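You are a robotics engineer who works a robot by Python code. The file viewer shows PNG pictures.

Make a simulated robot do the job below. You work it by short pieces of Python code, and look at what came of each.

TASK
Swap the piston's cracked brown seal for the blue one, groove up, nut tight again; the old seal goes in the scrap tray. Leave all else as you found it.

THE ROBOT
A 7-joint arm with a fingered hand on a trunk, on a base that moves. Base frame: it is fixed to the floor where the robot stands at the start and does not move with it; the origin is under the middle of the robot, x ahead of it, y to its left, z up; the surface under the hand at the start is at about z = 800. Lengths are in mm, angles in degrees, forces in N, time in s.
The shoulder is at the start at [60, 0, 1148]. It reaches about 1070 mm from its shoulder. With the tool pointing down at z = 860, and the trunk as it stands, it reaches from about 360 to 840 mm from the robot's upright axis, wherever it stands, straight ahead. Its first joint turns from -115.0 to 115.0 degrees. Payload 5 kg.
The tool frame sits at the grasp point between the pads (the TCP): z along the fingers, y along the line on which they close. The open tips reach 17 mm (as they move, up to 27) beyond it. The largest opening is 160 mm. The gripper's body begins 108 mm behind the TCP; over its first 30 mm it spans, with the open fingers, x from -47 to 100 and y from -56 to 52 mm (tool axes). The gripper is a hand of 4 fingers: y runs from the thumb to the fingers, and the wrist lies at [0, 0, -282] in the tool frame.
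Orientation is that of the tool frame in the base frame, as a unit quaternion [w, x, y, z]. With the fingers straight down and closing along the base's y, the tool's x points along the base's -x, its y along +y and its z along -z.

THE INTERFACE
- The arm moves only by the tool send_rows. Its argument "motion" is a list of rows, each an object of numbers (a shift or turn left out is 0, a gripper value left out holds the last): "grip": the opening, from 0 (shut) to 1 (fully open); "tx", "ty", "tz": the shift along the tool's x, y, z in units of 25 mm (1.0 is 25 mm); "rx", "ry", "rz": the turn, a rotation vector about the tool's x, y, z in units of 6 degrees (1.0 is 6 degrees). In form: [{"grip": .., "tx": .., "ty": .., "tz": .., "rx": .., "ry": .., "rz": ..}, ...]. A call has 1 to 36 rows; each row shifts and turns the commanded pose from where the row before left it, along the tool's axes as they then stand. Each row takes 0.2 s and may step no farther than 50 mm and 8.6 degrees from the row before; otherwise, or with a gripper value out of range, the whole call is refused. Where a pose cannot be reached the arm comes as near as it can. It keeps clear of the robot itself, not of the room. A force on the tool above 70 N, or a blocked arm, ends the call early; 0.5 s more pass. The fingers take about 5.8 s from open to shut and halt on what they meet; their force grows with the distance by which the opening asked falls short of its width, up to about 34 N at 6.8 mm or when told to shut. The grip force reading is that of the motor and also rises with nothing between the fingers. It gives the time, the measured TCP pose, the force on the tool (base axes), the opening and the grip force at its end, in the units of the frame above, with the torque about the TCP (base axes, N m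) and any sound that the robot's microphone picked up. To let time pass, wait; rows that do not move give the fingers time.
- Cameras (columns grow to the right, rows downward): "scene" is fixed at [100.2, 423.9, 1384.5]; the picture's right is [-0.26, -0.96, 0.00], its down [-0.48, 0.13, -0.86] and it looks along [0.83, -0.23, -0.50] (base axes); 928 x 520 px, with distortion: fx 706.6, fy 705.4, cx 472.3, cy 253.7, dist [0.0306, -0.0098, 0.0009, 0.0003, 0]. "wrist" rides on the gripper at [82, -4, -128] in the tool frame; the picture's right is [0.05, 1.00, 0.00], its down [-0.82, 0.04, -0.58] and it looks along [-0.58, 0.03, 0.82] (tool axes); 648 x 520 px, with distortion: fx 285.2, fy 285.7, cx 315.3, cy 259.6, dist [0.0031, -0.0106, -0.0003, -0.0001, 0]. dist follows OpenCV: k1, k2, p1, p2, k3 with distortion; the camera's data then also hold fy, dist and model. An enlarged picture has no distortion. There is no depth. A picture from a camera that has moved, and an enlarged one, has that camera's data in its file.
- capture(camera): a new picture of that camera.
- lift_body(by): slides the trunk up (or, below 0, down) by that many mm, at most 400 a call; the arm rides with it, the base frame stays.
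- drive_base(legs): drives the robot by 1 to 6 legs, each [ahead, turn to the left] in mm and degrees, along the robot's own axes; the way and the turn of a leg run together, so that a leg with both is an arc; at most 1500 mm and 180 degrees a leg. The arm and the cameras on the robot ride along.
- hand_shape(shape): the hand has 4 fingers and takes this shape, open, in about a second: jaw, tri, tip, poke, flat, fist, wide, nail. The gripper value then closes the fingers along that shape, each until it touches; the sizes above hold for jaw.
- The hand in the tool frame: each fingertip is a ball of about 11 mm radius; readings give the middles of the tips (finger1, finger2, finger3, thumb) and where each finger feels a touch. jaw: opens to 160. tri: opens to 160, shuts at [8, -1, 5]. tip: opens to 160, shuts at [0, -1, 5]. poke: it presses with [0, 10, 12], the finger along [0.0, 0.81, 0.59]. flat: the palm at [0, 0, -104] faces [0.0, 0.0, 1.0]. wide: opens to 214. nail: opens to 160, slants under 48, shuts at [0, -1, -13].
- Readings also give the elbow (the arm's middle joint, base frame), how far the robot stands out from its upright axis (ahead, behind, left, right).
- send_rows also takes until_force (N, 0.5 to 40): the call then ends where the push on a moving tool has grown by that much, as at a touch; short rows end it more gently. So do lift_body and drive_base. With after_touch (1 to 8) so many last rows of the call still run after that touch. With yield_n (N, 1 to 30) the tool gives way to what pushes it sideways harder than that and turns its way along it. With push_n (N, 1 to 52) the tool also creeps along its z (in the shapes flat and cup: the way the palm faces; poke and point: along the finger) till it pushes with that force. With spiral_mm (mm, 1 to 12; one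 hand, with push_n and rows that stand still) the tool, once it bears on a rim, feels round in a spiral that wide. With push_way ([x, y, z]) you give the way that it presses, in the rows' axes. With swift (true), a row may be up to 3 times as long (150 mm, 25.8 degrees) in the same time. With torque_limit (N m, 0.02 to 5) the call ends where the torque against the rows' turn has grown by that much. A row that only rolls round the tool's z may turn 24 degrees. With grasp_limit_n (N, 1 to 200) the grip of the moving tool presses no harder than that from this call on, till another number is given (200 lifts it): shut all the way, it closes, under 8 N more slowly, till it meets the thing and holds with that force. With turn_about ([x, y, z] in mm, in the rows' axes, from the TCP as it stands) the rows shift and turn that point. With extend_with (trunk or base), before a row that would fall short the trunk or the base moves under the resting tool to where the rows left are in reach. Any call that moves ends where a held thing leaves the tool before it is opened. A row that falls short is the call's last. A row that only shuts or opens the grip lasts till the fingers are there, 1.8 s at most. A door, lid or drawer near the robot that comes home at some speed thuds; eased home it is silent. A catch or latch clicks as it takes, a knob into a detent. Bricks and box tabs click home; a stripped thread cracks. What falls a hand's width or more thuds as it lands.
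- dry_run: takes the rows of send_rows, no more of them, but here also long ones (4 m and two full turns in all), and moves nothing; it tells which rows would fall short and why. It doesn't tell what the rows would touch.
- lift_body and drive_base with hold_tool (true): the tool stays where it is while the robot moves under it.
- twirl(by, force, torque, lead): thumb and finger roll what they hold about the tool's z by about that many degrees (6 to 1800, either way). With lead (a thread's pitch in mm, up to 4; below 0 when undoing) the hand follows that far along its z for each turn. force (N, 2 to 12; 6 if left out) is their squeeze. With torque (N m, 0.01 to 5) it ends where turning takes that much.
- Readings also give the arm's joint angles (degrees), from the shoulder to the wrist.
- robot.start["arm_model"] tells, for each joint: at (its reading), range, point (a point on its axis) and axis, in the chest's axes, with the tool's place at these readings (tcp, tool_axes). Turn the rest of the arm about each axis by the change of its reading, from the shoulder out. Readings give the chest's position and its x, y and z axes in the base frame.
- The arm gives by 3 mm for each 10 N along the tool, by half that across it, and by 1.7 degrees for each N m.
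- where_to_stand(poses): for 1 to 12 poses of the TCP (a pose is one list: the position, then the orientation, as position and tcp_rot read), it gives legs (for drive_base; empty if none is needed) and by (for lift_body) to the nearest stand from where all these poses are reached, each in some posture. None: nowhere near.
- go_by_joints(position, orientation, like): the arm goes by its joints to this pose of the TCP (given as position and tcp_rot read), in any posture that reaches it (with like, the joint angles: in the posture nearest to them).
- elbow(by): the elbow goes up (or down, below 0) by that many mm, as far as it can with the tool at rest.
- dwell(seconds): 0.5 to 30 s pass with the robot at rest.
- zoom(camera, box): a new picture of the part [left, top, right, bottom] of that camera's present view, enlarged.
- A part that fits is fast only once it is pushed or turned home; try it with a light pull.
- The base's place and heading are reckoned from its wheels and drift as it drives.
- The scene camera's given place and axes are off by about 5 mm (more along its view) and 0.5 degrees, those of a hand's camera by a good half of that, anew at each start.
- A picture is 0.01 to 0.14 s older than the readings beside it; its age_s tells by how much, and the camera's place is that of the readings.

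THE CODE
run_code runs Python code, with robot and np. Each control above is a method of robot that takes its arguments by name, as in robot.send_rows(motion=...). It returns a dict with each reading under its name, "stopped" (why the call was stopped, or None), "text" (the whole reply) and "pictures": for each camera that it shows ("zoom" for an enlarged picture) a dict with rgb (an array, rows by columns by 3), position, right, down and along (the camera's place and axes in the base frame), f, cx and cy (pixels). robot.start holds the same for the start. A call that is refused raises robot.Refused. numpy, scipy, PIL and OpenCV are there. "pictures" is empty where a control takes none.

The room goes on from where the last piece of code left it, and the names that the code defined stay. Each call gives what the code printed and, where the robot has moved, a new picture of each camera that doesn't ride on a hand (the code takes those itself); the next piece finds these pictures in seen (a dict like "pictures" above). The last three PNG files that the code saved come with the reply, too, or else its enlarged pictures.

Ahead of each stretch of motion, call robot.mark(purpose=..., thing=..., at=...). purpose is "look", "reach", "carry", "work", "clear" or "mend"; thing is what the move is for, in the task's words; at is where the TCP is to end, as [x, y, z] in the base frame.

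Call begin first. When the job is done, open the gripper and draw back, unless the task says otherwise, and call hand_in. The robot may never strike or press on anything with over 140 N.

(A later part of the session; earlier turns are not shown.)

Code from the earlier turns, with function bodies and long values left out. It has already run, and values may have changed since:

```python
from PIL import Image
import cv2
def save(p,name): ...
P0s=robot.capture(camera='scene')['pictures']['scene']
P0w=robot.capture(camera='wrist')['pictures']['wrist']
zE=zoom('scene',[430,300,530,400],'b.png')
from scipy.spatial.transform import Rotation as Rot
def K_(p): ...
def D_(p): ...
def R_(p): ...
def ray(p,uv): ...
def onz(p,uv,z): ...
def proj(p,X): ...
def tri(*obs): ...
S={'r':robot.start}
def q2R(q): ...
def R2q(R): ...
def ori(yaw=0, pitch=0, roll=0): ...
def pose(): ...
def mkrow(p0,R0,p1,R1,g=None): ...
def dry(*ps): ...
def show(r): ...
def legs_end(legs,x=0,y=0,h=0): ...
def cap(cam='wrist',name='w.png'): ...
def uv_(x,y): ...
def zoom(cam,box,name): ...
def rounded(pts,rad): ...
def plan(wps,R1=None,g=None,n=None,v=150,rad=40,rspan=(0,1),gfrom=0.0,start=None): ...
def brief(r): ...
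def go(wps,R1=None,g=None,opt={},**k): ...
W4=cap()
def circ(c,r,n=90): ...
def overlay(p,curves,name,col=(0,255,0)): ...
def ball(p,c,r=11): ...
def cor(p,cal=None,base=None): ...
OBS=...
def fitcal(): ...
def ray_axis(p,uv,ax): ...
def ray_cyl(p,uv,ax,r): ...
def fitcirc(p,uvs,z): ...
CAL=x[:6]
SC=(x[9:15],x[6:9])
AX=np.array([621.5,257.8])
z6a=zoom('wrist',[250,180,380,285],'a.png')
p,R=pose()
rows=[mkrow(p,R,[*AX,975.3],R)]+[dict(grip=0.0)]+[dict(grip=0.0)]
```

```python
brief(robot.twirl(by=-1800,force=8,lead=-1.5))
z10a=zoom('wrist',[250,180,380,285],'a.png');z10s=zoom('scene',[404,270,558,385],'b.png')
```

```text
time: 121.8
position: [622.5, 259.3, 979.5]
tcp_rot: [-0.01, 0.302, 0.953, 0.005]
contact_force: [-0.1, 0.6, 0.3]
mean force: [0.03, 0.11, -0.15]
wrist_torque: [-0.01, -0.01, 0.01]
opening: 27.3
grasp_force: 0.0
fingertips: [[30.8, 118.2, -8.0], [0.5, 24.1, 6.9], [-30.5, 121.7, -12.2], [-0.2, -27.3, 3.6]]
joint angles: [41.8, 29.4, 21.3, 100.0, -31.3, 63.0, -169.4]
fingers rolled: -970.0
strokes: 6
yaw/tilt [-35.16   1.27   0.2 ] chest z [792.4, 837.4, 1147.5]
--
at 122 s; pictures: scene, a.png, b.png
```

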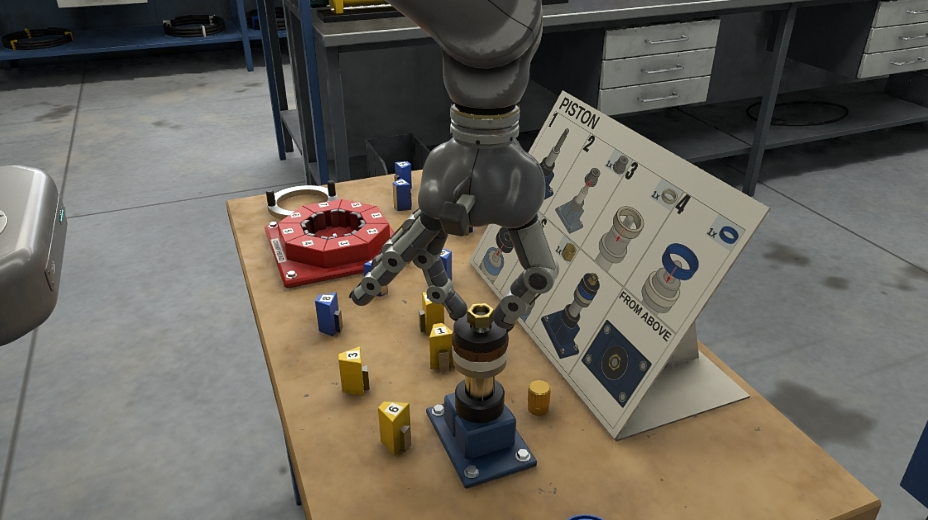

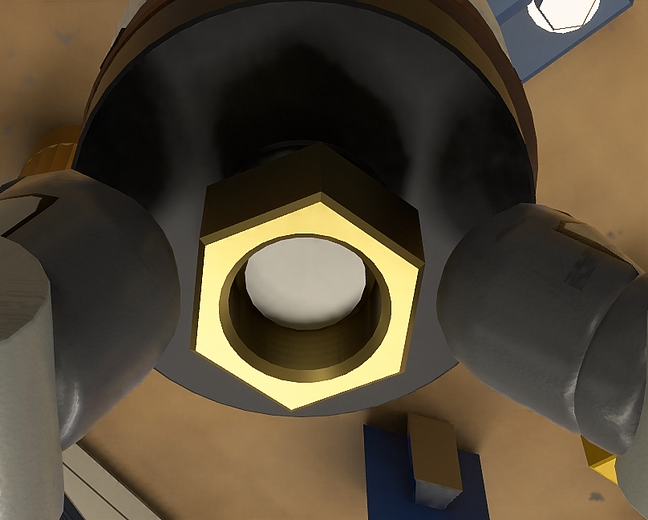

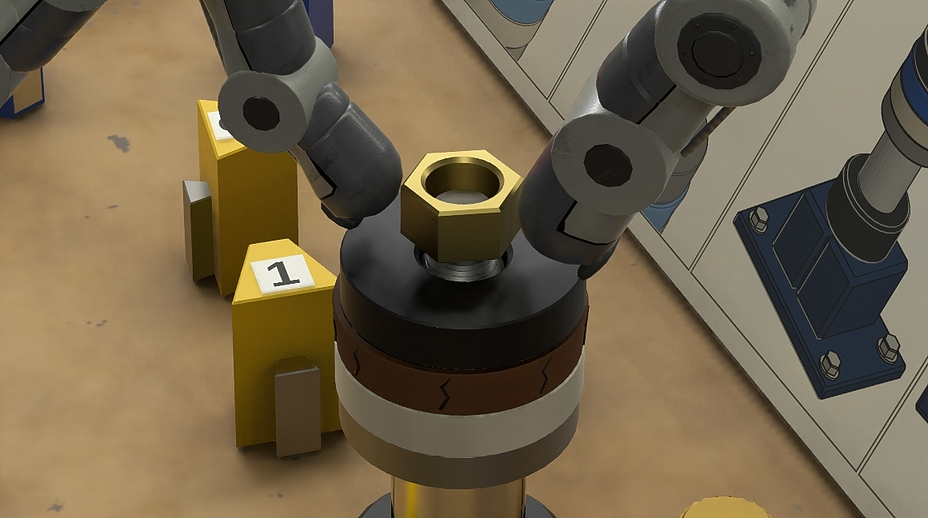

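```python
print('nut top',ray_axis(cor(z10s,*SC),(463,181),AX),'orig',ray_axis(cor(zE,*SC),(467,77),AX))
print(tri((cor(z10a),(305,305)),(cor(z10s,*SC),(463,181))))
go([[621.6,258.2,979.8]],ori(-37),n=2)
brief(robot.twirl(by=-1800,force=8,lead=-2))
z11a=zoom('wrist',[250,180,380,285],'a.png');z11s=zoom('scene',[404,270,558,385],'b.png')
```

```text
nut top (0.11, 974.0) orig (0.06, 968.2)
(array([622.4 , 257.66, 973.24]), [0.27, 0.27])
time: 122.7
position: [621.5, 259.7, 979.2]
tcp_rot: [-0.001, 0.318, 0.948, -0.002]
contact_force: [0.6, -0.5, 0.1]
wrist_torque: [0.01, -0.02, -0.02]
opening: 27.3
grasp_force: 0.2
fingertips: [[30.1, 125.3, -14.9], [-0.6, 24.7, 7.7], [-29.9, 125.2, -15.5], [-0.2, -27.3, 3.6]]
joint angles: [42.5, 29.0, 21.5, 100.6, -29.7, 61.6, -168.3]
joints allow a turn about the tool's z of: [360.0, -20.0]
yaw/tilt [-37.09   0.04  -0.25] chest z [792.5, 837.6, 1147.5]
--
time: 137.5
position: [620.8, 258.2, 985.7]
tcp_rot: [-0.001, 0.314, 0.95, -0.003]
contact_force: [-0.7, -0.8, -0.6]
wrist_torque: [0.01, 0.02, 0.0]
opening: 18.7
grasp_force: 8.0
fingertips: [[29.6, 95.2, 4.7], [0.8, 19.6, 6.5], [-30.1, 94.6, 4.9], [-0.5, -21.9, 4.3]]
touch: [-, [0.3, 12.2, 7.1], -, [-0.3, -11.7, 3.8]]
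joint angles: [43.0, 28.5, 22.1, 100.4, -30.0, 62.4, -168.8]
fingers rolled: -180.0
strokes: 2
stopped: it has come off its thread and is still held
yaw/tilt [-36.58   0.    -0.36] chest z [792.4, 837.4, 1147.5]
--
at 138 s; pictures: scene, a.png, b.png
```

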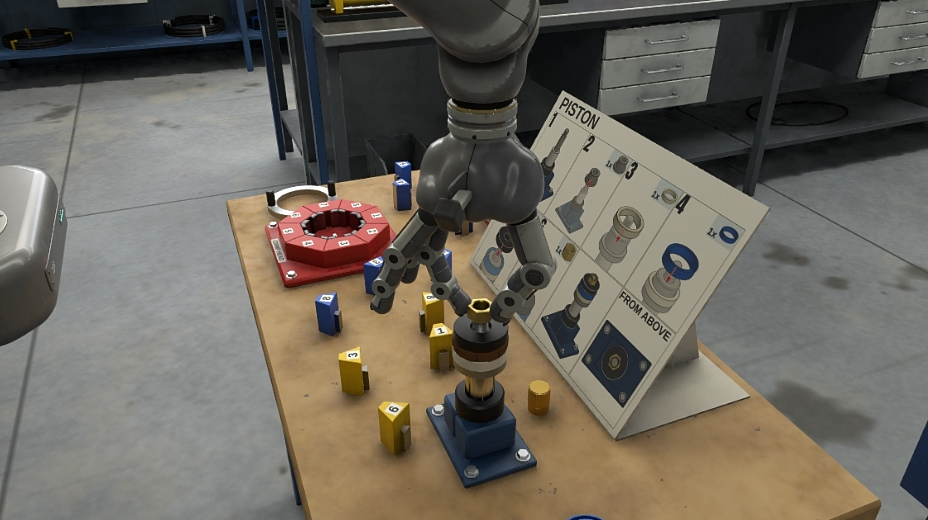

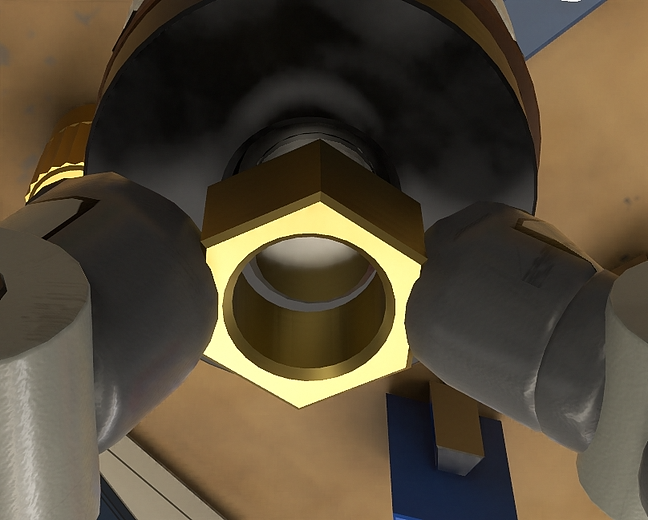

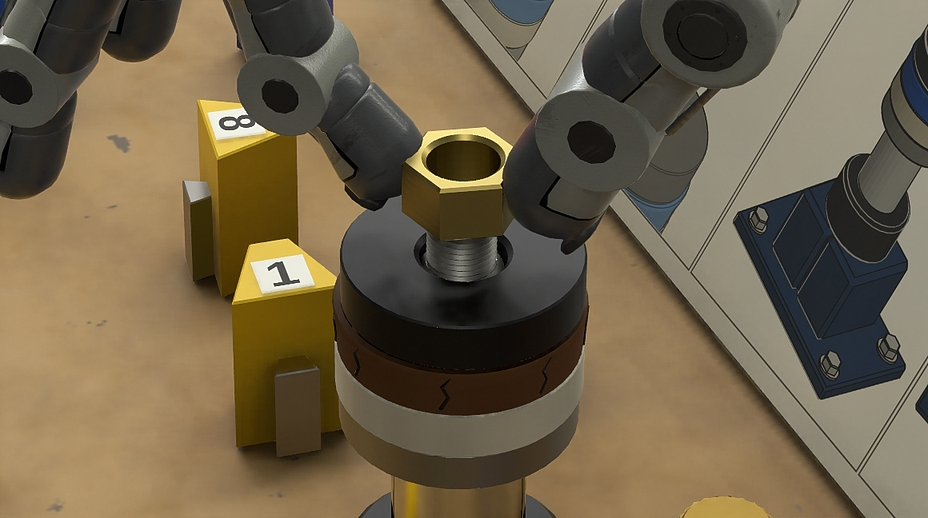

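```python
print('nut top',tri((cor(z11a),(310,305)),(cor(z11s,*SC),(464,158))))
def ortho(p,x0,x1,y0,y1,z,s=2,grid=50):
    xs=np.arange(x0,x1,1/s);ys=np.arange(y1,y0,-1/s);X,Y=np.meshgrid(xs,ys)
    c=(np.c_[X.ravel(),Y.ravel(),np.full(X.size,z)]-p['position'])@R_(p).T;a=c[:,0]/c[:,2];b=c[:,1]/c[:,2];k=D_(p);r2=a*a+b*b;f=1+k[0]*r2+k[1]*r2*r2
    u=(a*f+2*k[2]*a*b+k[3]*(r2+2*a*a))*p['f']+p['cx'];v=(b*f+k[2]*(r2+2*b*b)+2*k[3]*a*b)*p.get('fy',p['f'])+p['cy']
    im=cv2.remap(p['rgb'],u.reshape(X.shape).astype(np.float32),v.reshape(X.shape).astype(np.float32),cv2.INTER_LINEAR)
    if grid:
        for gx in range(int(np.ceil(x0/grid)*grid),int(x1),grid): cv2.line(im,(int((gx-x0)*s),0),(int((gx-x0)*s),im.shape[0]),(255,255,255),1);cv2.putText(im,str(gx),(int((gx-x0)*s)+2,12),0,.4,(255,255,255))
        for gy in range(int(np.ceil(y0/grid)*grid),int(y1),grid): cv2.line(im,(0,int((y1-gy)*s)),(im.shape[1],int((y1-gy)*s)),(255,255,255),1);cv2.putText(im,str(gy),(2,int((y1-gy)*s)-2),0,.4,(255,255,255))
    return im
Image.fromarray(ortho(cor(W4),330,900,0,500,800,1.6)).save('a.png')
Image.fromarray(ortho(cor(P0w,CAL,SC[1]),330,900,0,500,800,1.6)).save('b.png')
Image.fromarray(ortho(cor(P0s,*SC),330,1400,-100,600,800,0.9,100)).save('c.png')
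```

```text
nut top (array([621.54, 258.35, 979.97]), [0.83, 0.83])
at 138 s; pictures: a.png, b.png, c.png
```

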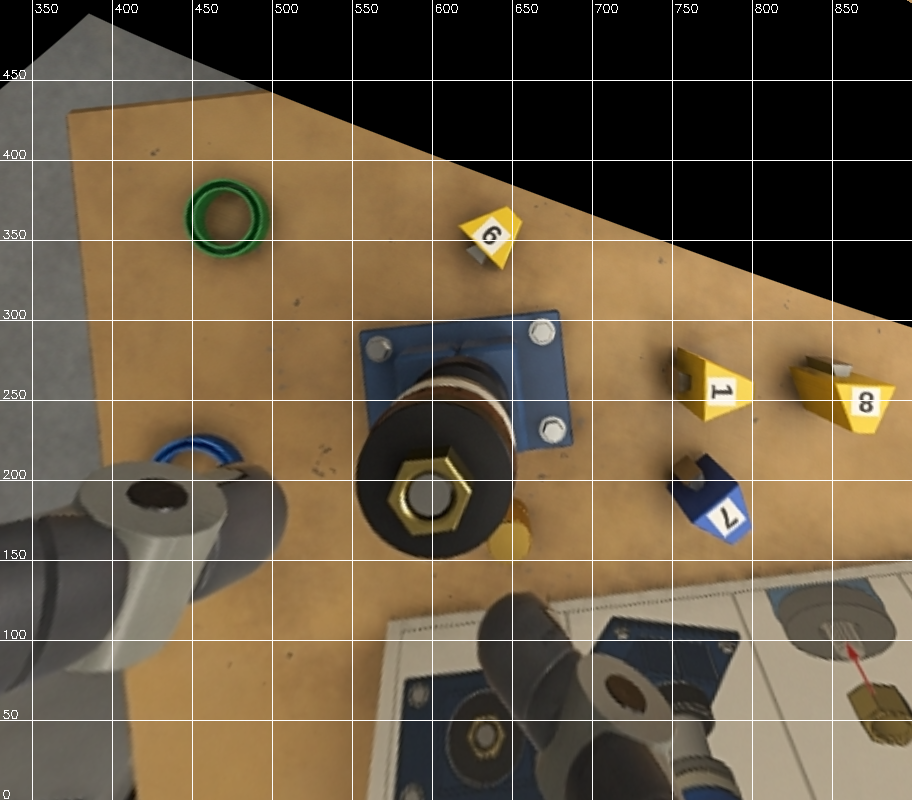

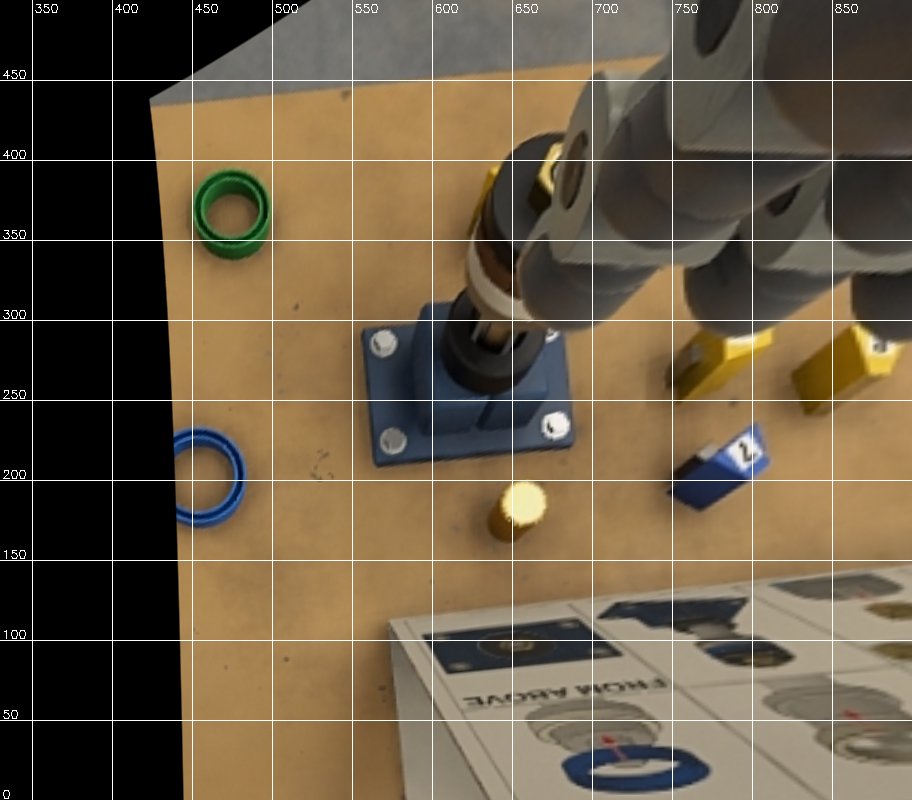

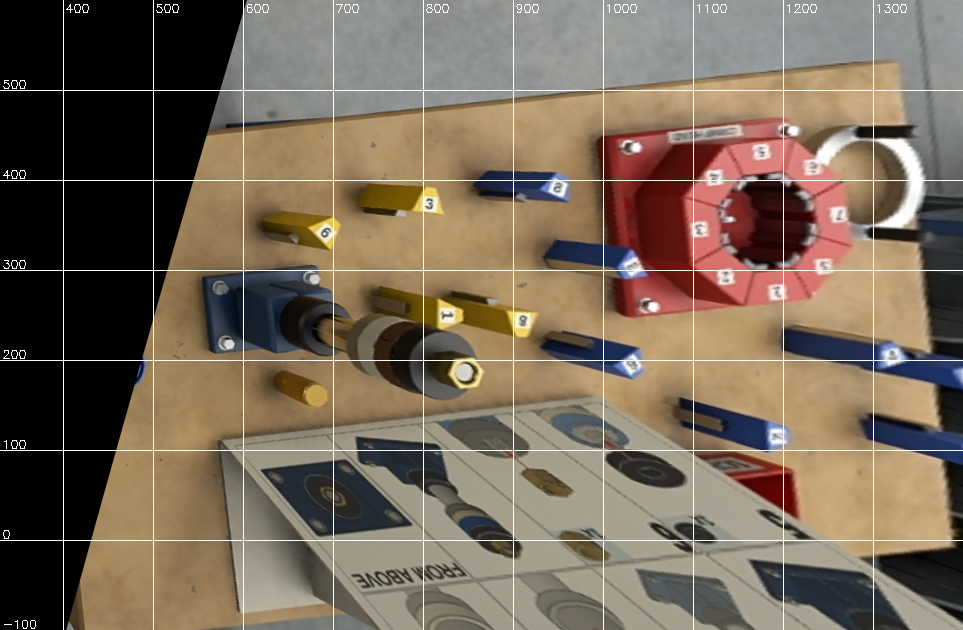

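```python
NUTP=np.array([515,162.])
robot.mark(purpose='carry',thing='nut',at=[*NUTP,820])
p,R=pose()
rows=plan([[p[0],p[1],1015],[*NUTP,1015],[*NUTP,836]],ori(-180),n=36,rad=[14,40],rspan=(0.04,0.55))
print(max(abs(r['rz'])*6 for r in rows));print(robot.dry_run(motion=rows)['text'])
```

```text
10.415340217613789
every row is in reach
fingertips at the last pose, as now bent (base frame): [[546.0, 69.0, 830.0], [516.0, 144.0, 828.0], [486.0, 69.0, 830.0], [516.0, 186.0, 832.0]]
at 138 s; pictures: scene
```

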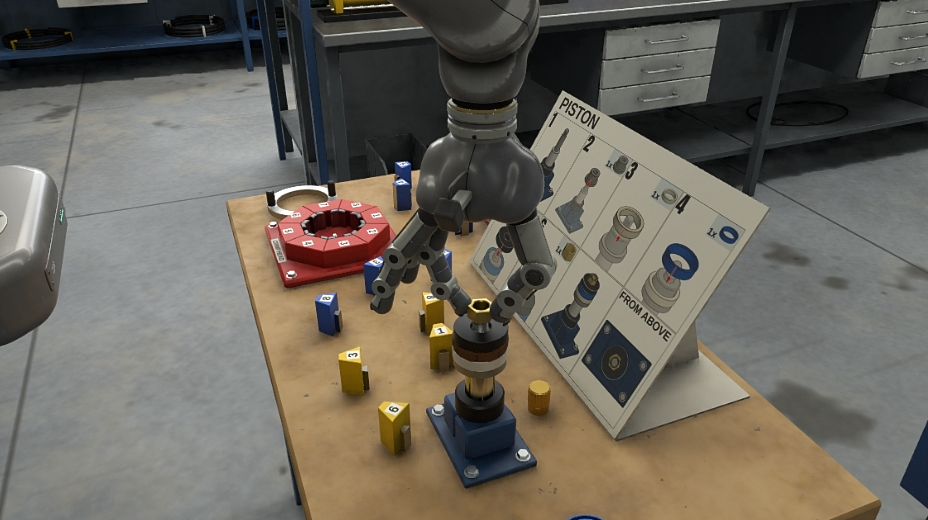

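```python
def trap(n):
    k=max(1,n//4);w=np.minimum(1,np.minimum(np.arange(1,n+1),np.arange(n,0,-1))/(k+1));return np.cumsum(w)/w.sum()
def plan(wps,R1=None,g=None,n=None,v=150,rad=40,rrows=None,grow=0,start=None):
    p0,R0=start if start is not None else pose()
    if R1 is None: R1=R0
    P=rounded([p0]+list(wps),rad);s=np.r_[0,np.cumsum(np.linalg.norm(np.diff(P,axis=0),axis=1))];L=s[-1]
    rv=(R0.inv()*R1).as_rotvec();ang=np.degrees(np.linalg.norm(rv))
    if n is None: n=int(min(36,max(2,np.ceil(L/(v*.2)*1.3),np.ceil(ang/5.5))))
    f=trap(n);a,b=rrows or (0,n);fr=np.r_[np.zeros(a),trap(b-a),np.ones(n-b)]
    rows=[];p,R=p0,R0
    for i,fi in enumerate(f):
        q=np.array([np.interp(fi*L,s,P[:,j]) for j in range(3)]);Rq=R0*Rot.from_rotvec(rv*fr[i])
        rows.append(mkrow(p,R,q,Rq,g if (g is not None and i>=grow) else None));p,R=q,Rq
    return rows
def seg(a,b,r,n=6): return [(np.array(a)+(np.array(b)-np.array(a))*t,r) for t in np.linspace(0,1,n)]
def hand(g):
    h=g/2;Sx={}
    Sx['thumb']=seg([0,-h-13,5],[0,-h-33,-18],14)+seg([0,-h-33,-18],[0,-h*.6-56,-52],20)+seg([0,-h*.6-56,-52],[0,-40,-115],20)
    Sx['finger']=seg([0,h+11,7],[0,h+32,-14],12)+seg([0,h+32,-14],[0,h*.6+54,-48],17)+seg([0,h*.6+54,-48],[0,40,-115],17)
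    Sx['spare']=sum([seg([x,90,6],[x,125,-15],13)+seg([x,125,-15],[x,45,-115],18,9)+seg([x,88,-15],[x,45,-115],18,9) for x in(-30,30)],[])
    Sx['cam']=[(np.array([92,-4,-140]),28)]
    Sx['body']=seg([0,0,-150],[0,0,-185],60,3)+seg([-55,0,-160],[-55,0,-200],20,3)+seg([0,0,-200],[0,0,-300],50,5)
    return Sx
CYL={'piston':(621.5,258,30,968),'block':(621.5,258,46,850),'green':(471,365,25,813),'blue':(454,200,30,813),'die6':(635,350,22,855),'die3':(745,378,22,855),'die1':(760,268,22,855),'die7':(762,200,22,855),'die8':(840,262,22,855),'cap':(648,175,13,831),'die2':(1097,147,22,855),'die4':(1215,224,22,855),'die1b':(1300,128,22,855),'die6b':(947,218,22,855),'crimp':(1130,360,115,870)}
CB=np.array([[573,111,800],[997,161,800],[1013,10,1063],[592,-40,1063.]])
def dcard(X):
    e1=CB[1]-CB[0];e2=CB[3]-CB[0];w=X-CB[0];a=np.clip(w@e1/(e1@e1),0,1);b=np.clip(w@e2/(e2@e2),0,1);return np.linalg.norm(w-a*e1-b*e2)
def check(rows,g,skip=(),start=None,lim=30):
    p,R=start if start is not None else pose();best={};H=hand(g)
    for i,r in enumerate(rows):
        p=p+R.apply(25*np.array([r.get('tx',0),r.get('ty',0),r.get('tz',0)]));R=R*Rot.from_rotvec(np.radians(6*np.array([r.get('rx',0),r.get('ry',0),r.get('rz',0)])))
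        for part,L in H.items():
            for c,rr in L:
                X=p+R.apply(c);D={'card':dcard(X)-rr-2}
                for k,(x,y,rc,zt) in CYL.items():
                    if k not in skip: D[k]=np.hypot(max(0,np.hypot(X[0]-x,X[1]-y)-rc),max(0,X[2]-zt))-rr
                for k,d in D.items():
                    if d<best.get((part,k),(lim,))[0]: best[(part,k)]=(round(float(d),1),i)
    print('clear',best,'max turn',round(max(6*np.linalg.norm([r.get('rx',0),r.get('ry',0),r.get('rz',0)]) for r in rows),1),'max step',round(max(25*np.linalg.norm([r.get('tx',0),r.get('ty',0),r.get('tz',0)]) for r in rows),1))
rows=plan([[p[0],p[1],1015],[*NUTP,1005],[*NUTP,836]],ori(-180),n=32,rad=[14,50],rrows=(2,26));check(rows,22)
```

```text
clear {('thumb', 'piston'): (0.3, 0), ('finger', 'piston'): (0.0, 0), ('spare', 'piston'): (23.1, 10), ('spare', 'card'): (-4.7, 21), ('thumb', 'blue'): (23.2, 31)} max turn 8.0 max step 13.3
at 138 s; pictures: none, as the robot has not moved
```

```python
NUTP=np.array([511,158.])
rows=plan([[p[0],p[1],1015],[490,215,1005],[*NUTP,870],[*NUTP,836]],ori(-180),n=32,rad=[14,60,25],rrows=(1,25));check(rows,22)
```

```text
clear {('thumb', 'piston'): (0.3, 0), ('finger', 'piston'): (0.1, 0), ('spare', 'piston'): (19.0, 12), ('spare', 'card'): (16.2, 21), ('thumb', 'blue'): (20.8, 31)} max turn 8.0 max step 13.4
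at 138 s; pictures: none, as the robot has not moved
```

```python
robot.mark(purpose='carry',thing='nut',at=[*NUTP,820])
brief(robot.send_rows(motion=rows))
W12=cap();z12a=zoom('wrist',[250,180,380,285],'a.png');z12s=zoom('scene',[520,400,730,520],'b.png')
```

```text
time: 144.2
position: [512.4, 160.6, 835.3]
tcp_rot: [0.0, 1.0, 0.001, 0.002]
contact_force: [0.2, 0.2, -0.7]
wrist_torque: [-0.02, 0.02, -0.02]
opening: 19.3
grasp_force: 34.2
fingertips: [[29.8, 95.0, 4.1], [0.1, 18.8, 5.8], [-30.1, 94.6, 4.9], [-0.3, -20.7, 3.8]]
touch: [-, [0.1, 11.9, 4.9], -, [0.0, -11.4, 3.2]]
joint angles: [27.4, 57.2, -7.6, 70.6, -8.5, 61.8, -46.4]
joints allow a turn about the tool's z of: [270.0, -150.0]
yaw/tilt [-179.89    0.23    0.  ] chest z [792.4, 837.4, 1147.5]
--
at 144 s; pictures: scene, w.png, a.png, b.png
```

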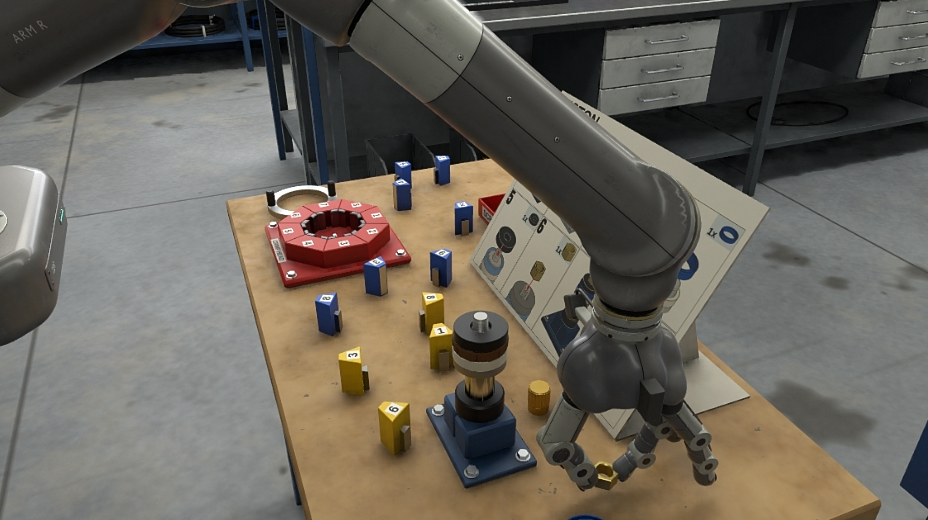

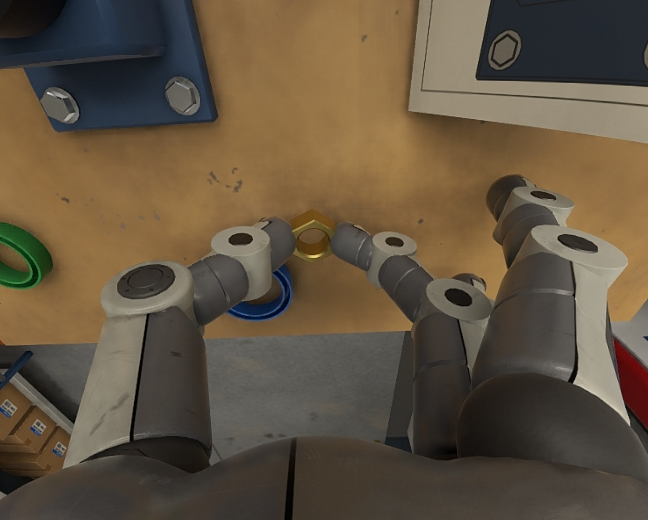

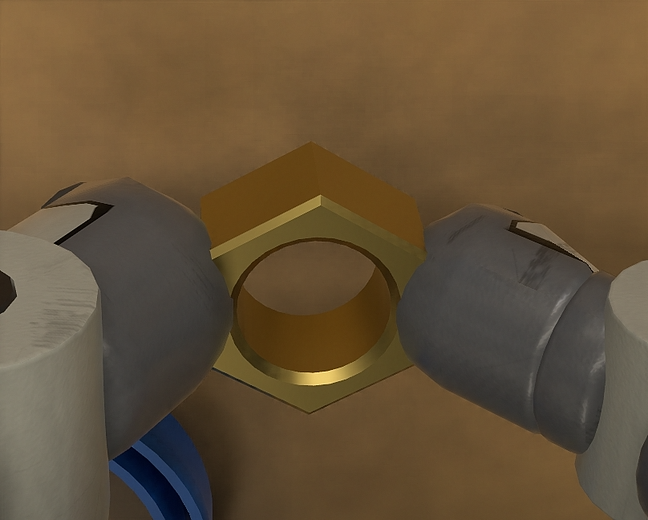

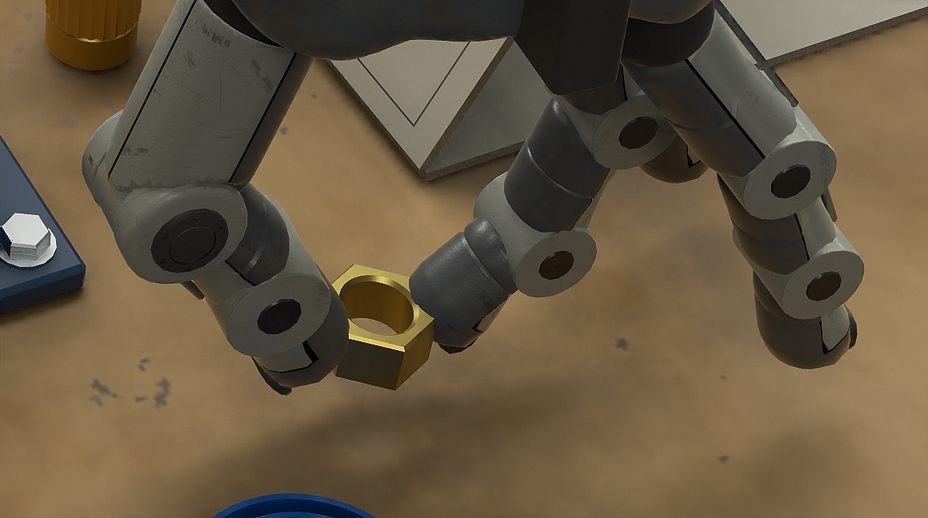

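```python
brief(robot.send_rows(motion=[dict(tz=d/25) for d in (4,4,3,2,1.5,1.5,1.5,1.5,1.5,1.5)],until_force=2.5))
z13a=zoom('wrist',[250,180,380,285],'a.png');z13s=zoom('scene',[520,400,730,520],'b.png')
```

```text
time: 146.6
position: [512.0, 159.8, 818.5]
tcp_rot: [0.0, 1.0, 0.001, 0.001]
contact_force: [0.3, -0.8, 0.6]
wrist_torque: [0.0, -0.01, 0.03]
opening: 19.7
grasp_force: 33.9
fingertips: [[29.9, 95.5, 4.5], [0.1, 18.8, 5.8], [-30.4, 93.4, 5.3], [-0.3, -20.7, 3.8]]
touch: [-, [-0.3, 12.0, 6.2], -, [1.0, -11.8, 4.1]]
joint angles: [27.5, 58.8, -7.4, 70.4, -7.9, 60.1, -45.9]
joints allow a turn about the tool's z of: [260.0, -150.0]
stopped in row 9: the force on the tool changed by as much as was asked; the commanded pose now lies on the row's line, as far along as the tool got
yaw/tilt [-179.89    0.11    0.  ] chest z [792.4, 837.4, 1147.5]
--
at 147 s; pictures: scene, a.png, b.png
```

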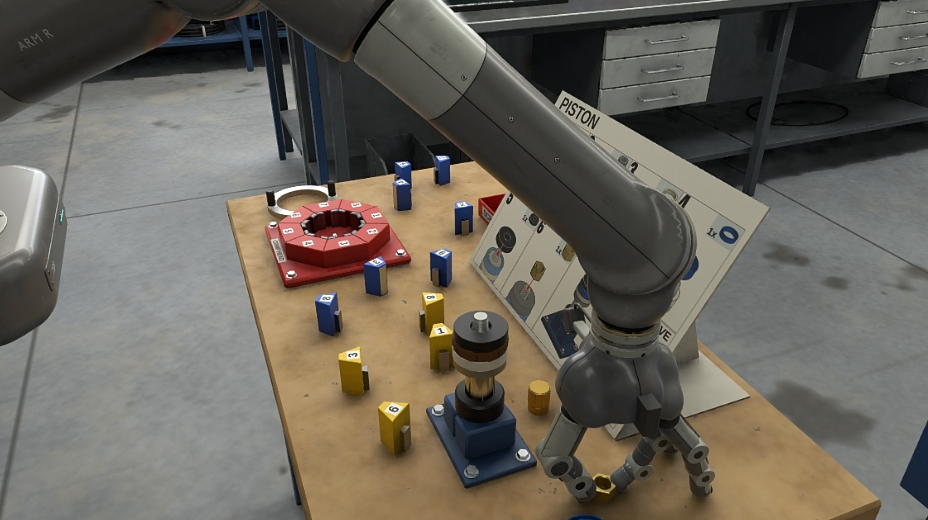

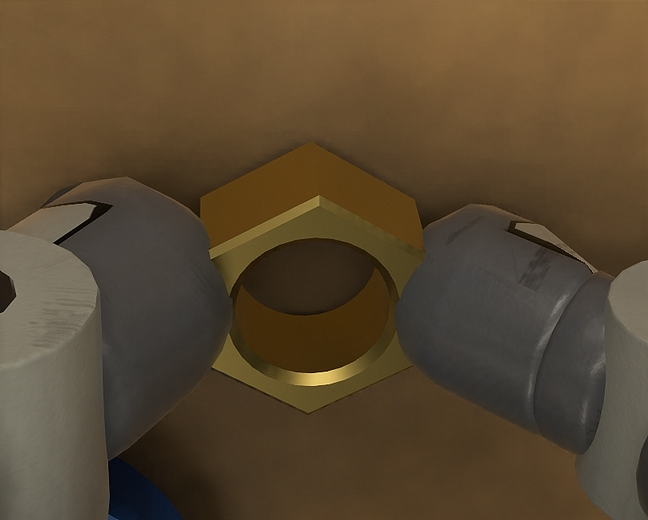

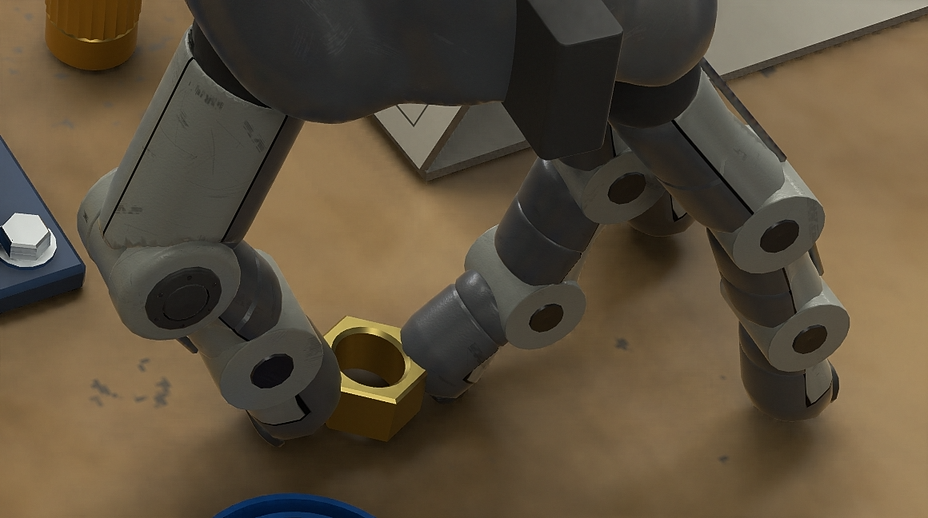

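```python
robot.mark(purpose='clear',thing='nut',at=[512,160,850])
brief(robot.send_rows(motion=[dict(grip=34/160),dict(tz=-3/25),dict(tz=-8/25),dict(tz=-12/25),dict(tz=-9/25)]))
W14=cap();z14a=zoom('wrist',[250,160,380,265],'a.png');z14s=zoom('scene',[520,400,730,520],'b.png')
p,R=pose()
rows=plan([[505,175,900],[500,215,1005],[*AX,1015],[*AX,992]],ori(-130),g=70,n=16,rad=[25,60,20],rrows=(7,15));check(rows,70)
```

```text
time: 148.9
position: [512.3, 159.6, 850.3]
tcp_rot: [0.0, 1.0, 0.001, 0.001]
contact_force: [0.5, 0.0, -0.4]
wrist_torque: [0.0, -0.01, -0.03]
opening: 33.4
grasp_force: 0.1
fingertips: [[30.0, 124.1, -13.9], [0.4, 26.7, 4.7], [-29.3, 122.6, -13.1], [-0.4, -30.4, 3.7]]
joint angles: [27.3, 55.9, -7.7, 70.8, -9.0, 63.1, -46.8]
joints allow a turn about the tool's z of: [270.0, -150.0]
yaw/tilt [-179.89    0.11    0.  ] chest z [792.4, 837.4, 1147.5]
--
clear {('spare', 'card'): (16.2, 0), ('finger', 'piston'): (11.4, 15), ('thumb', 'piston'): (12.1, 15)} max turn 8.3 max step 24.2
at 149 s; pictures: scene, w.png, a.png, b.png
```

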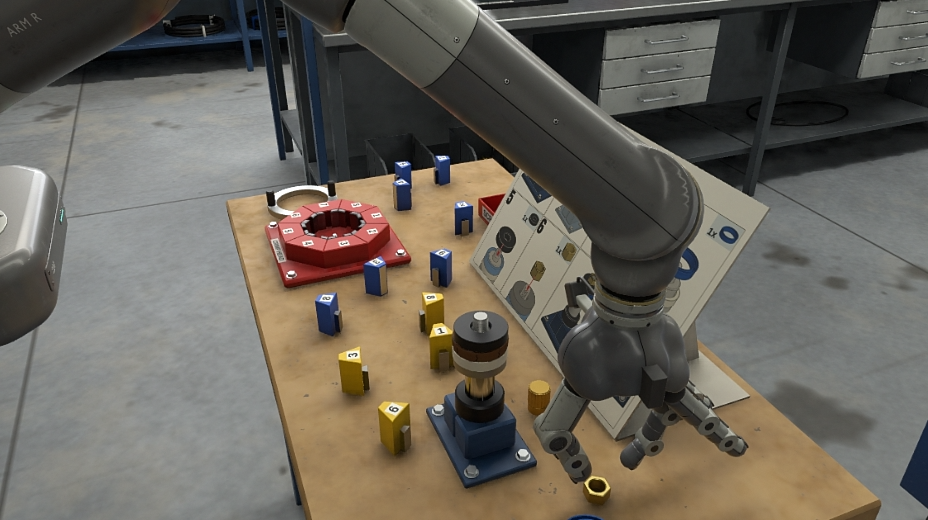

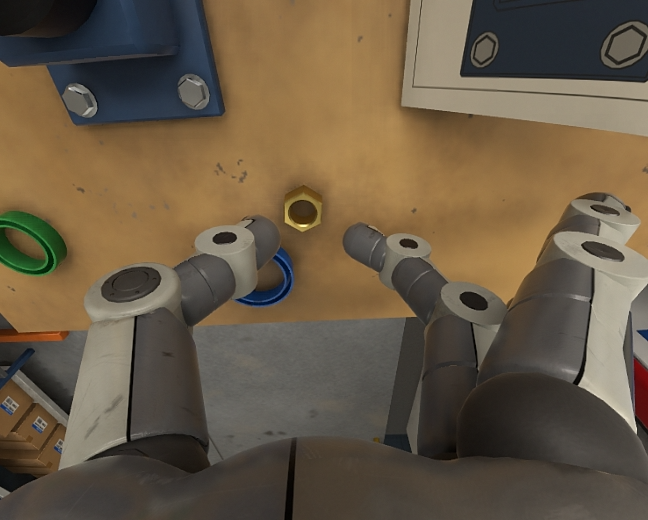

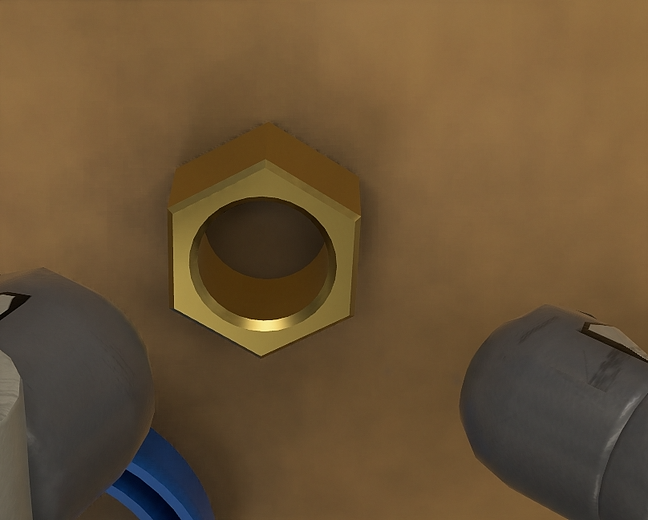

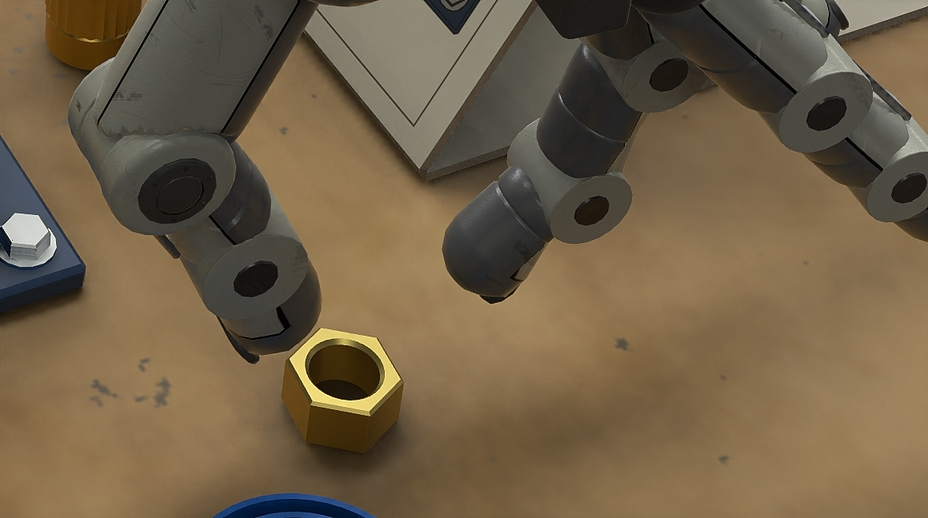

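```python
robot.mark(purpose='reach',thing='black washer on the piston',at=[*AX,958])
rows=plan([[505,175,900],[500,215,1005],[*AX,1015],[*AX,985]],ori(-130),g=70,n=17,rad=[25,60,20],rrows=(7,16))
brief(robot.send_rows(motion=rows))
W15=cap();z15a=zoom('wrist',[225,140,405,285],'a.png');z15a['tips']=np.array(S['r']['fingertips']);z15s=zoom('scene',[404,270,558,385],'b.png')
```

```text
time: 152.7
position: [621.2, 256.7, 984.0]
tcp_rot: [-0.001, 0.906, 0.423, -0.002]
contact_force: [-0.3, -0.1, 0.6]
wrist_torque: [0.02, 0.01, 0.0]
opening: 69.2
grasp_force: 0.2
fingertips: [[30.0, 124.1, -13.9], [-0.6, 44.3, 6.0], [-29.6, 121.7, -13.3], [0.3, -46.6, 4.6]]
joint angles: [27.4, 27.5, 2.3, 99.8, -18.3, 61.7, -84.2]
joints allow a turn about the tool's z of: [360.0, -110.0]
yaw/tilt [-129.95   -0.16   -0.2 ] chest z [792.4, 837.3, 1147.6]
--
at 153 s; pictures: scene, w.png, a.png, b.png
```

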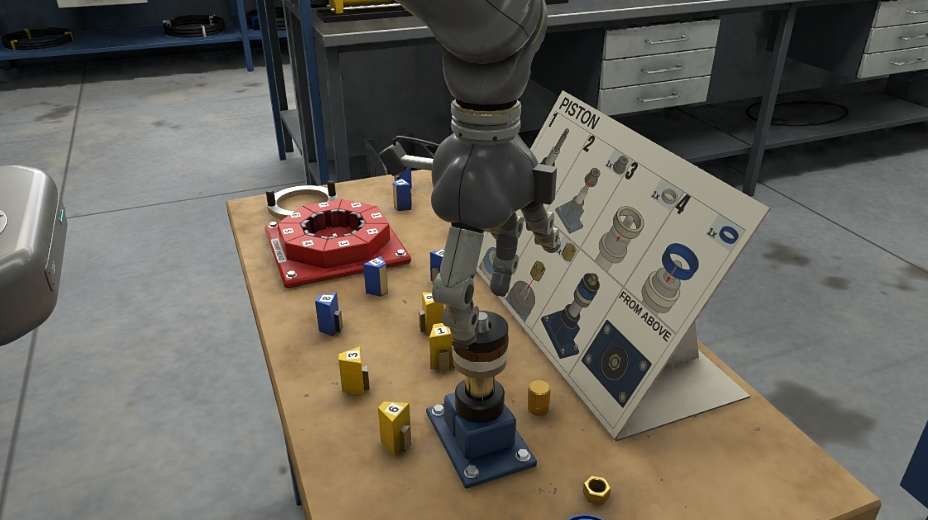

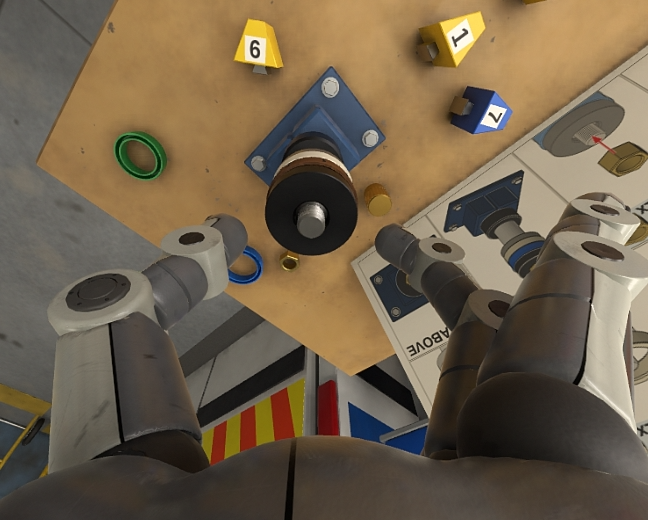

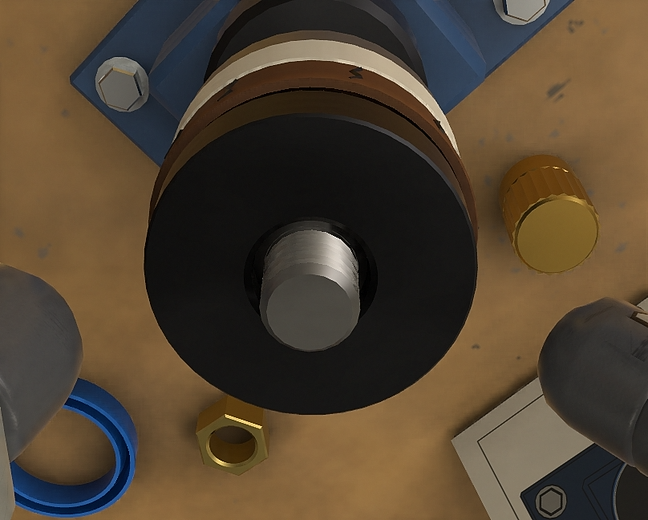

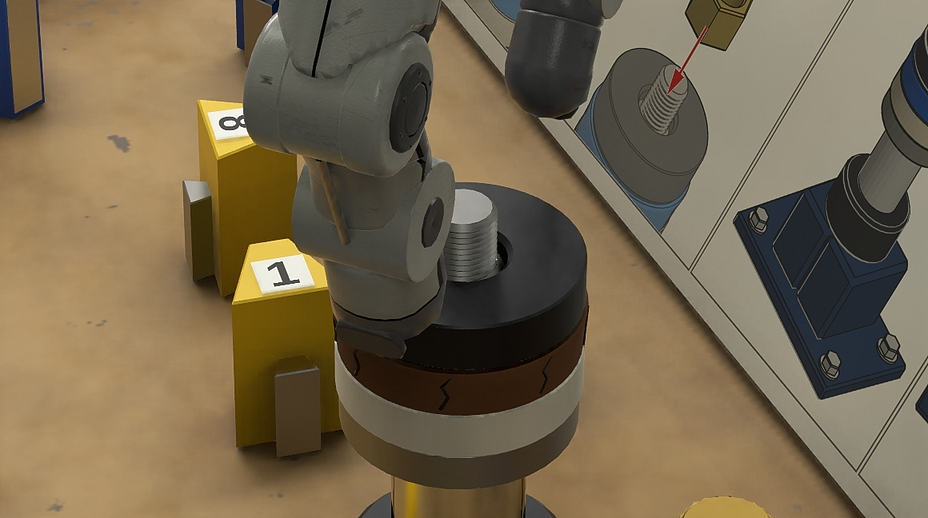

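```python
OBS['stud'].append((z15a,(310,313),'w'))
OBS['nutT']=[(z14a,(263,259),'w'),(z14s,(344,370),'s'),(z15a,(233,445),'w')]
OBS['nut10']=[(z10a,(306,306),'w'),(z10s,(463,181),'s')]
OBS['cap'].append((z15a,(556,233),'w'))
OBS['bNL']+=[(z15a,(120,88),'w'),(W14,(77,102),'w')]
OBS['bNR']+=[(W14,(191.5,93),'w')]
x=fitcal();CAL=x[:6];SC=(x[9:15],x[6:9])
for z in (952,954,956): print(z,fitcirc(cor(z15a),[(312,113),(144,262),(310,414),(478,262),(195,156),(430,155)],z))
for z in (810,812,814): print('blue',z,fitcirc(cor(z15a),[(137,452),(62,517),(118,497),(112,401),(20,503)],z))
sE=cor(zE,*SC)
for n,uv,r in (('washer top',(466,217),27.3),('washer bot',(466,271),28),('seal bot',(466,323),28.3),('white bot',(466,373),28.5),('flange bot',(466,408),28),('nut top',(460,114),12),('nut bot',(460,167),12)): print(n,ray_cyl(sE,uv,AX,r))
```

```text
cost 60.751683604736186 cal [ 1.95  1.84 -0.58  0.14 -0.02  0.32] [0.28 0.24 0.77 0.08 0.08 0.03] 
base [-35.16   1.19  -1.33] scene [ 3.43 -0.7  -3.96 -0.4   0.1  -0.26] r [12.74 10.08]
stud [621.73 259.38 969.72] [0.31 0.34 0.75]
bFL [669.07 294.93 813.42] [0.39 0.44 0.84]
bFR [675.47 234.82 812.88] [0.42 0.43 0.9 ]
bNL [568.66 284.13 813.28] [0.31 0.31 0.65]
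bNR [574.99 224.08 813.68] [0.39 0.34 0.78]
cap [648.31 177.92 833.3 ] [0.42 0.41 0.79]
h0 [627.73 272.05 970.32] [0.36 0.39 0.92]
h1 [635.93 260.88 970.91] [0.34 0.41 0.89]
h2 [630.56 248.12 970.79] [0.35 0.43 0.88]
h3 [616.71 246.63 970.67] [0.38 0.44 0.9 ]
h4 [608.32 257.89 970.61] [0.41 0.43 0.93]
h5 [613.89 270.49 970.44] [0.4  0.4  0.95]
nutT [512.11 166.55 813.82] [0.44 0.31 0.83]
nut10 [620.69 259.32 977.18] [0.94 0.62 1.6 ]
952 (array([619.3 , 256.86,  28.83]), 0.28)
954 (array([619.93, 257.65,  28.47]), 0.27)
956 (array([620.56, 258.43,  28.11]), 0.27)
blue 810 (array([456.05, 203.18,  31.53]), 1.31)
blue 812 (array([457.46, 203.96,  31.32]), 1.3)
blue 814 (array([458.88, 204.73,  31.11]), 1.3)
washer top [595.86 267.17 957.35]
washer bot [595.14 267.25 944.9 ]
seal bot [594.81 267.21 932.4 ]
white bot [594.58 267.15 920.1 ]
flange bot [595.02 266.91 910.81]
nut top [611.13 263.83 970.14]
nut bot [611.06 263.72 957.5 ]
at 153 s; pictures: none, as the robot has not moved
```

```python
AX=np.array([621.6,259.2])
go([[621.2,259.0,975],[621.2,259.0,960]],ori(-130),g=66,n=4,rad=5)
z16a=zoom('wrist',[225,165,405,310],'a.png')
```

```text
time: 153.9
position: [622.7, 259.4, 960.6]
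tcp_rot: [0.0, 0.906, 0.423, 0.002]
contact_force: [0.1, -1.0, 0.3]
wrist_torque: [0.0, 0.01, -0.01]
opening: 65.4
grasp_force: 0.1
fingertips: [[29.5, 121.3, -11.5], [0.1, 42.5, 5.9], [-30.0, 120.8, -10.6], [-0.1, -45.0, 4.9]]
joint angles: [27.8, 29.1, 2.5, 101.2, -16.9, 58.2, -83.5]
joints allow a turn about the tool's z of: [360.0, -110.0]
yaw/tilt [-129.95    0.21    0.1 ] chest z [792.3, 837.5, 1147.6]
--
at 154 s; pictures: scene, a.png
```

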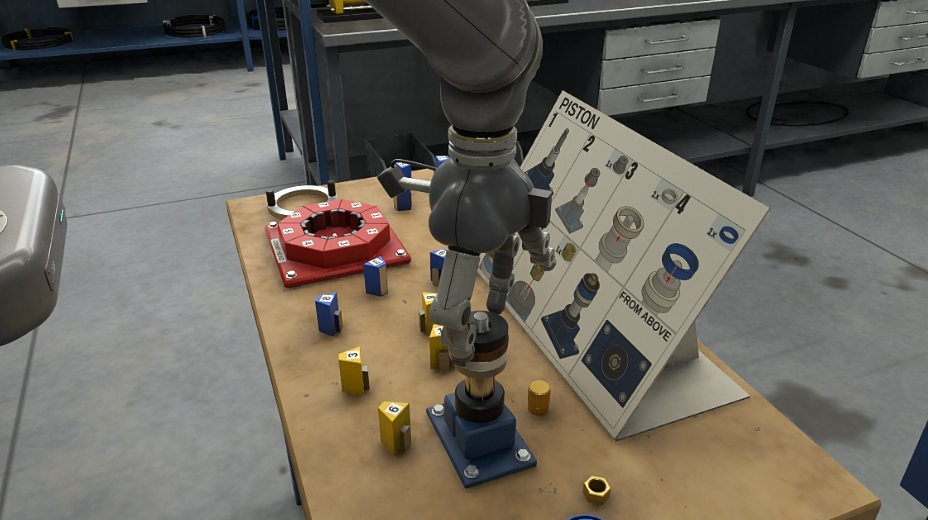

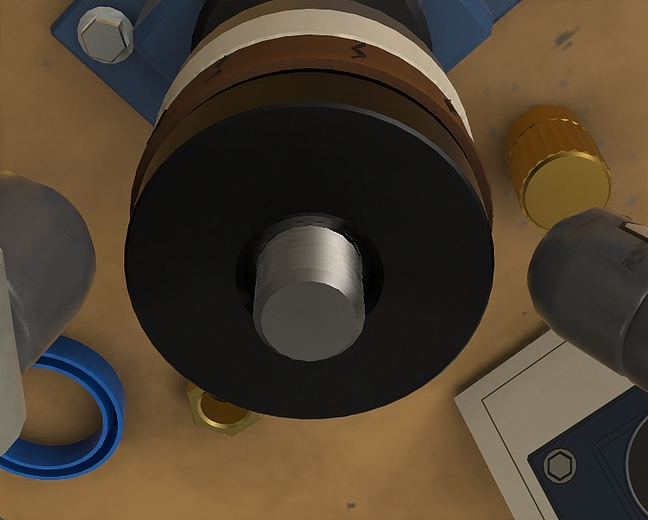

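```python
c,e=fitcirc(cor(z16a),[(312,102),(124,258),(308,419),(494,258),(180,149),(440,148)],956.2);print(c,e)
p,R=pose();t=R.inv().apply(np.r_[c[:2],956.6]-p);print(t,onz(cor(z16a),(309,321),969.7))
brief(robot.send_rows(motion=[dict(tx=float(np.clip(t[0],-1.5,1.5))/25,tz=0.6/25),dict(grip=0.0)],grasp_limit_n=16))
WG=pose();z17a=zoom('wrist',[225,165,405,310],'a.png')
robot.mark(purpose='carry',thing='black washer',at=[445,298,818])
brief(robot.send_rows(motion=[dict(tz=-d/25) for d in (2,3,4,5,5,5,5,5)],until_force=12))
z18a=zoom('wrist',[225,165,405,310],'b.png');z18s=zoom('scene',[404,270,558,385],'c.png')
```

```text
[621.41 258.15  27.99] 0.19
[-1.8  -0.19  3.99] [621.99 258.99 969.7 ]
time: 155.6
position: [621.3, 257.7, 959.9]
tcp_rot: [0.001, 0.906, 0.423, 0.002]
contact_force: [-0.5, 0.3, -0.4]
wrist_torque: [-0.02, 0.01, -0.01]
opening: 49.1
grasp_force: 15.7
fingertips: [[29.8, 109.2, -2.4], [0.3, 33.8, 5.9], [-29.8, 109.9, -2.4], [0.0, -36.7, 4.2]]
touch: [-, [0.1, 27.0, 6.5], -, [0.1, -26.5, 4.1]]
joint angles: [27.9, 29.3, 2.5, 101.0, -16.8, 58.1, -83.5]
joints allow a turn about the tool's z of: [360.0, -110.0]
yaw/tilt [-129.95    0.16    0.2 ] chest z [792.4, 837.4, 1147.5]
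--
time: 157.6
position: [620.7, 258.6, 994.0]
tcp_rot: [0.001, 0.906, 0.423, 0.002]
contact_force: [-0.6, 0.0, -2.6]
wrist_torque: [0.03, 0.0, 0.02]
opening: 49.1
grasp_force: 16.0
fingertips: [[30.6, 93.8, 4.0], [0.3, 33.8, 5.9], [-29.7, 94.2, 5.5], [0.0, -36.7, 4.2]]
touch: [-, [-0.2, 26.3, 5.6], -, [-0.6, -26.8, 3.8]]
joint angles: [28.0, 26.6, 2.5, 99.5, -18.2, 63.1, -85.3]
joints allow a turn about the tool's z of: [360.0, -110.0]
yaw/tilt [-129.95    0.16    0.2 ] chest z [792.4, 837.3, 1147.5]
--
at 158 s; pictures: scene, a.png, b.png, c.png
```

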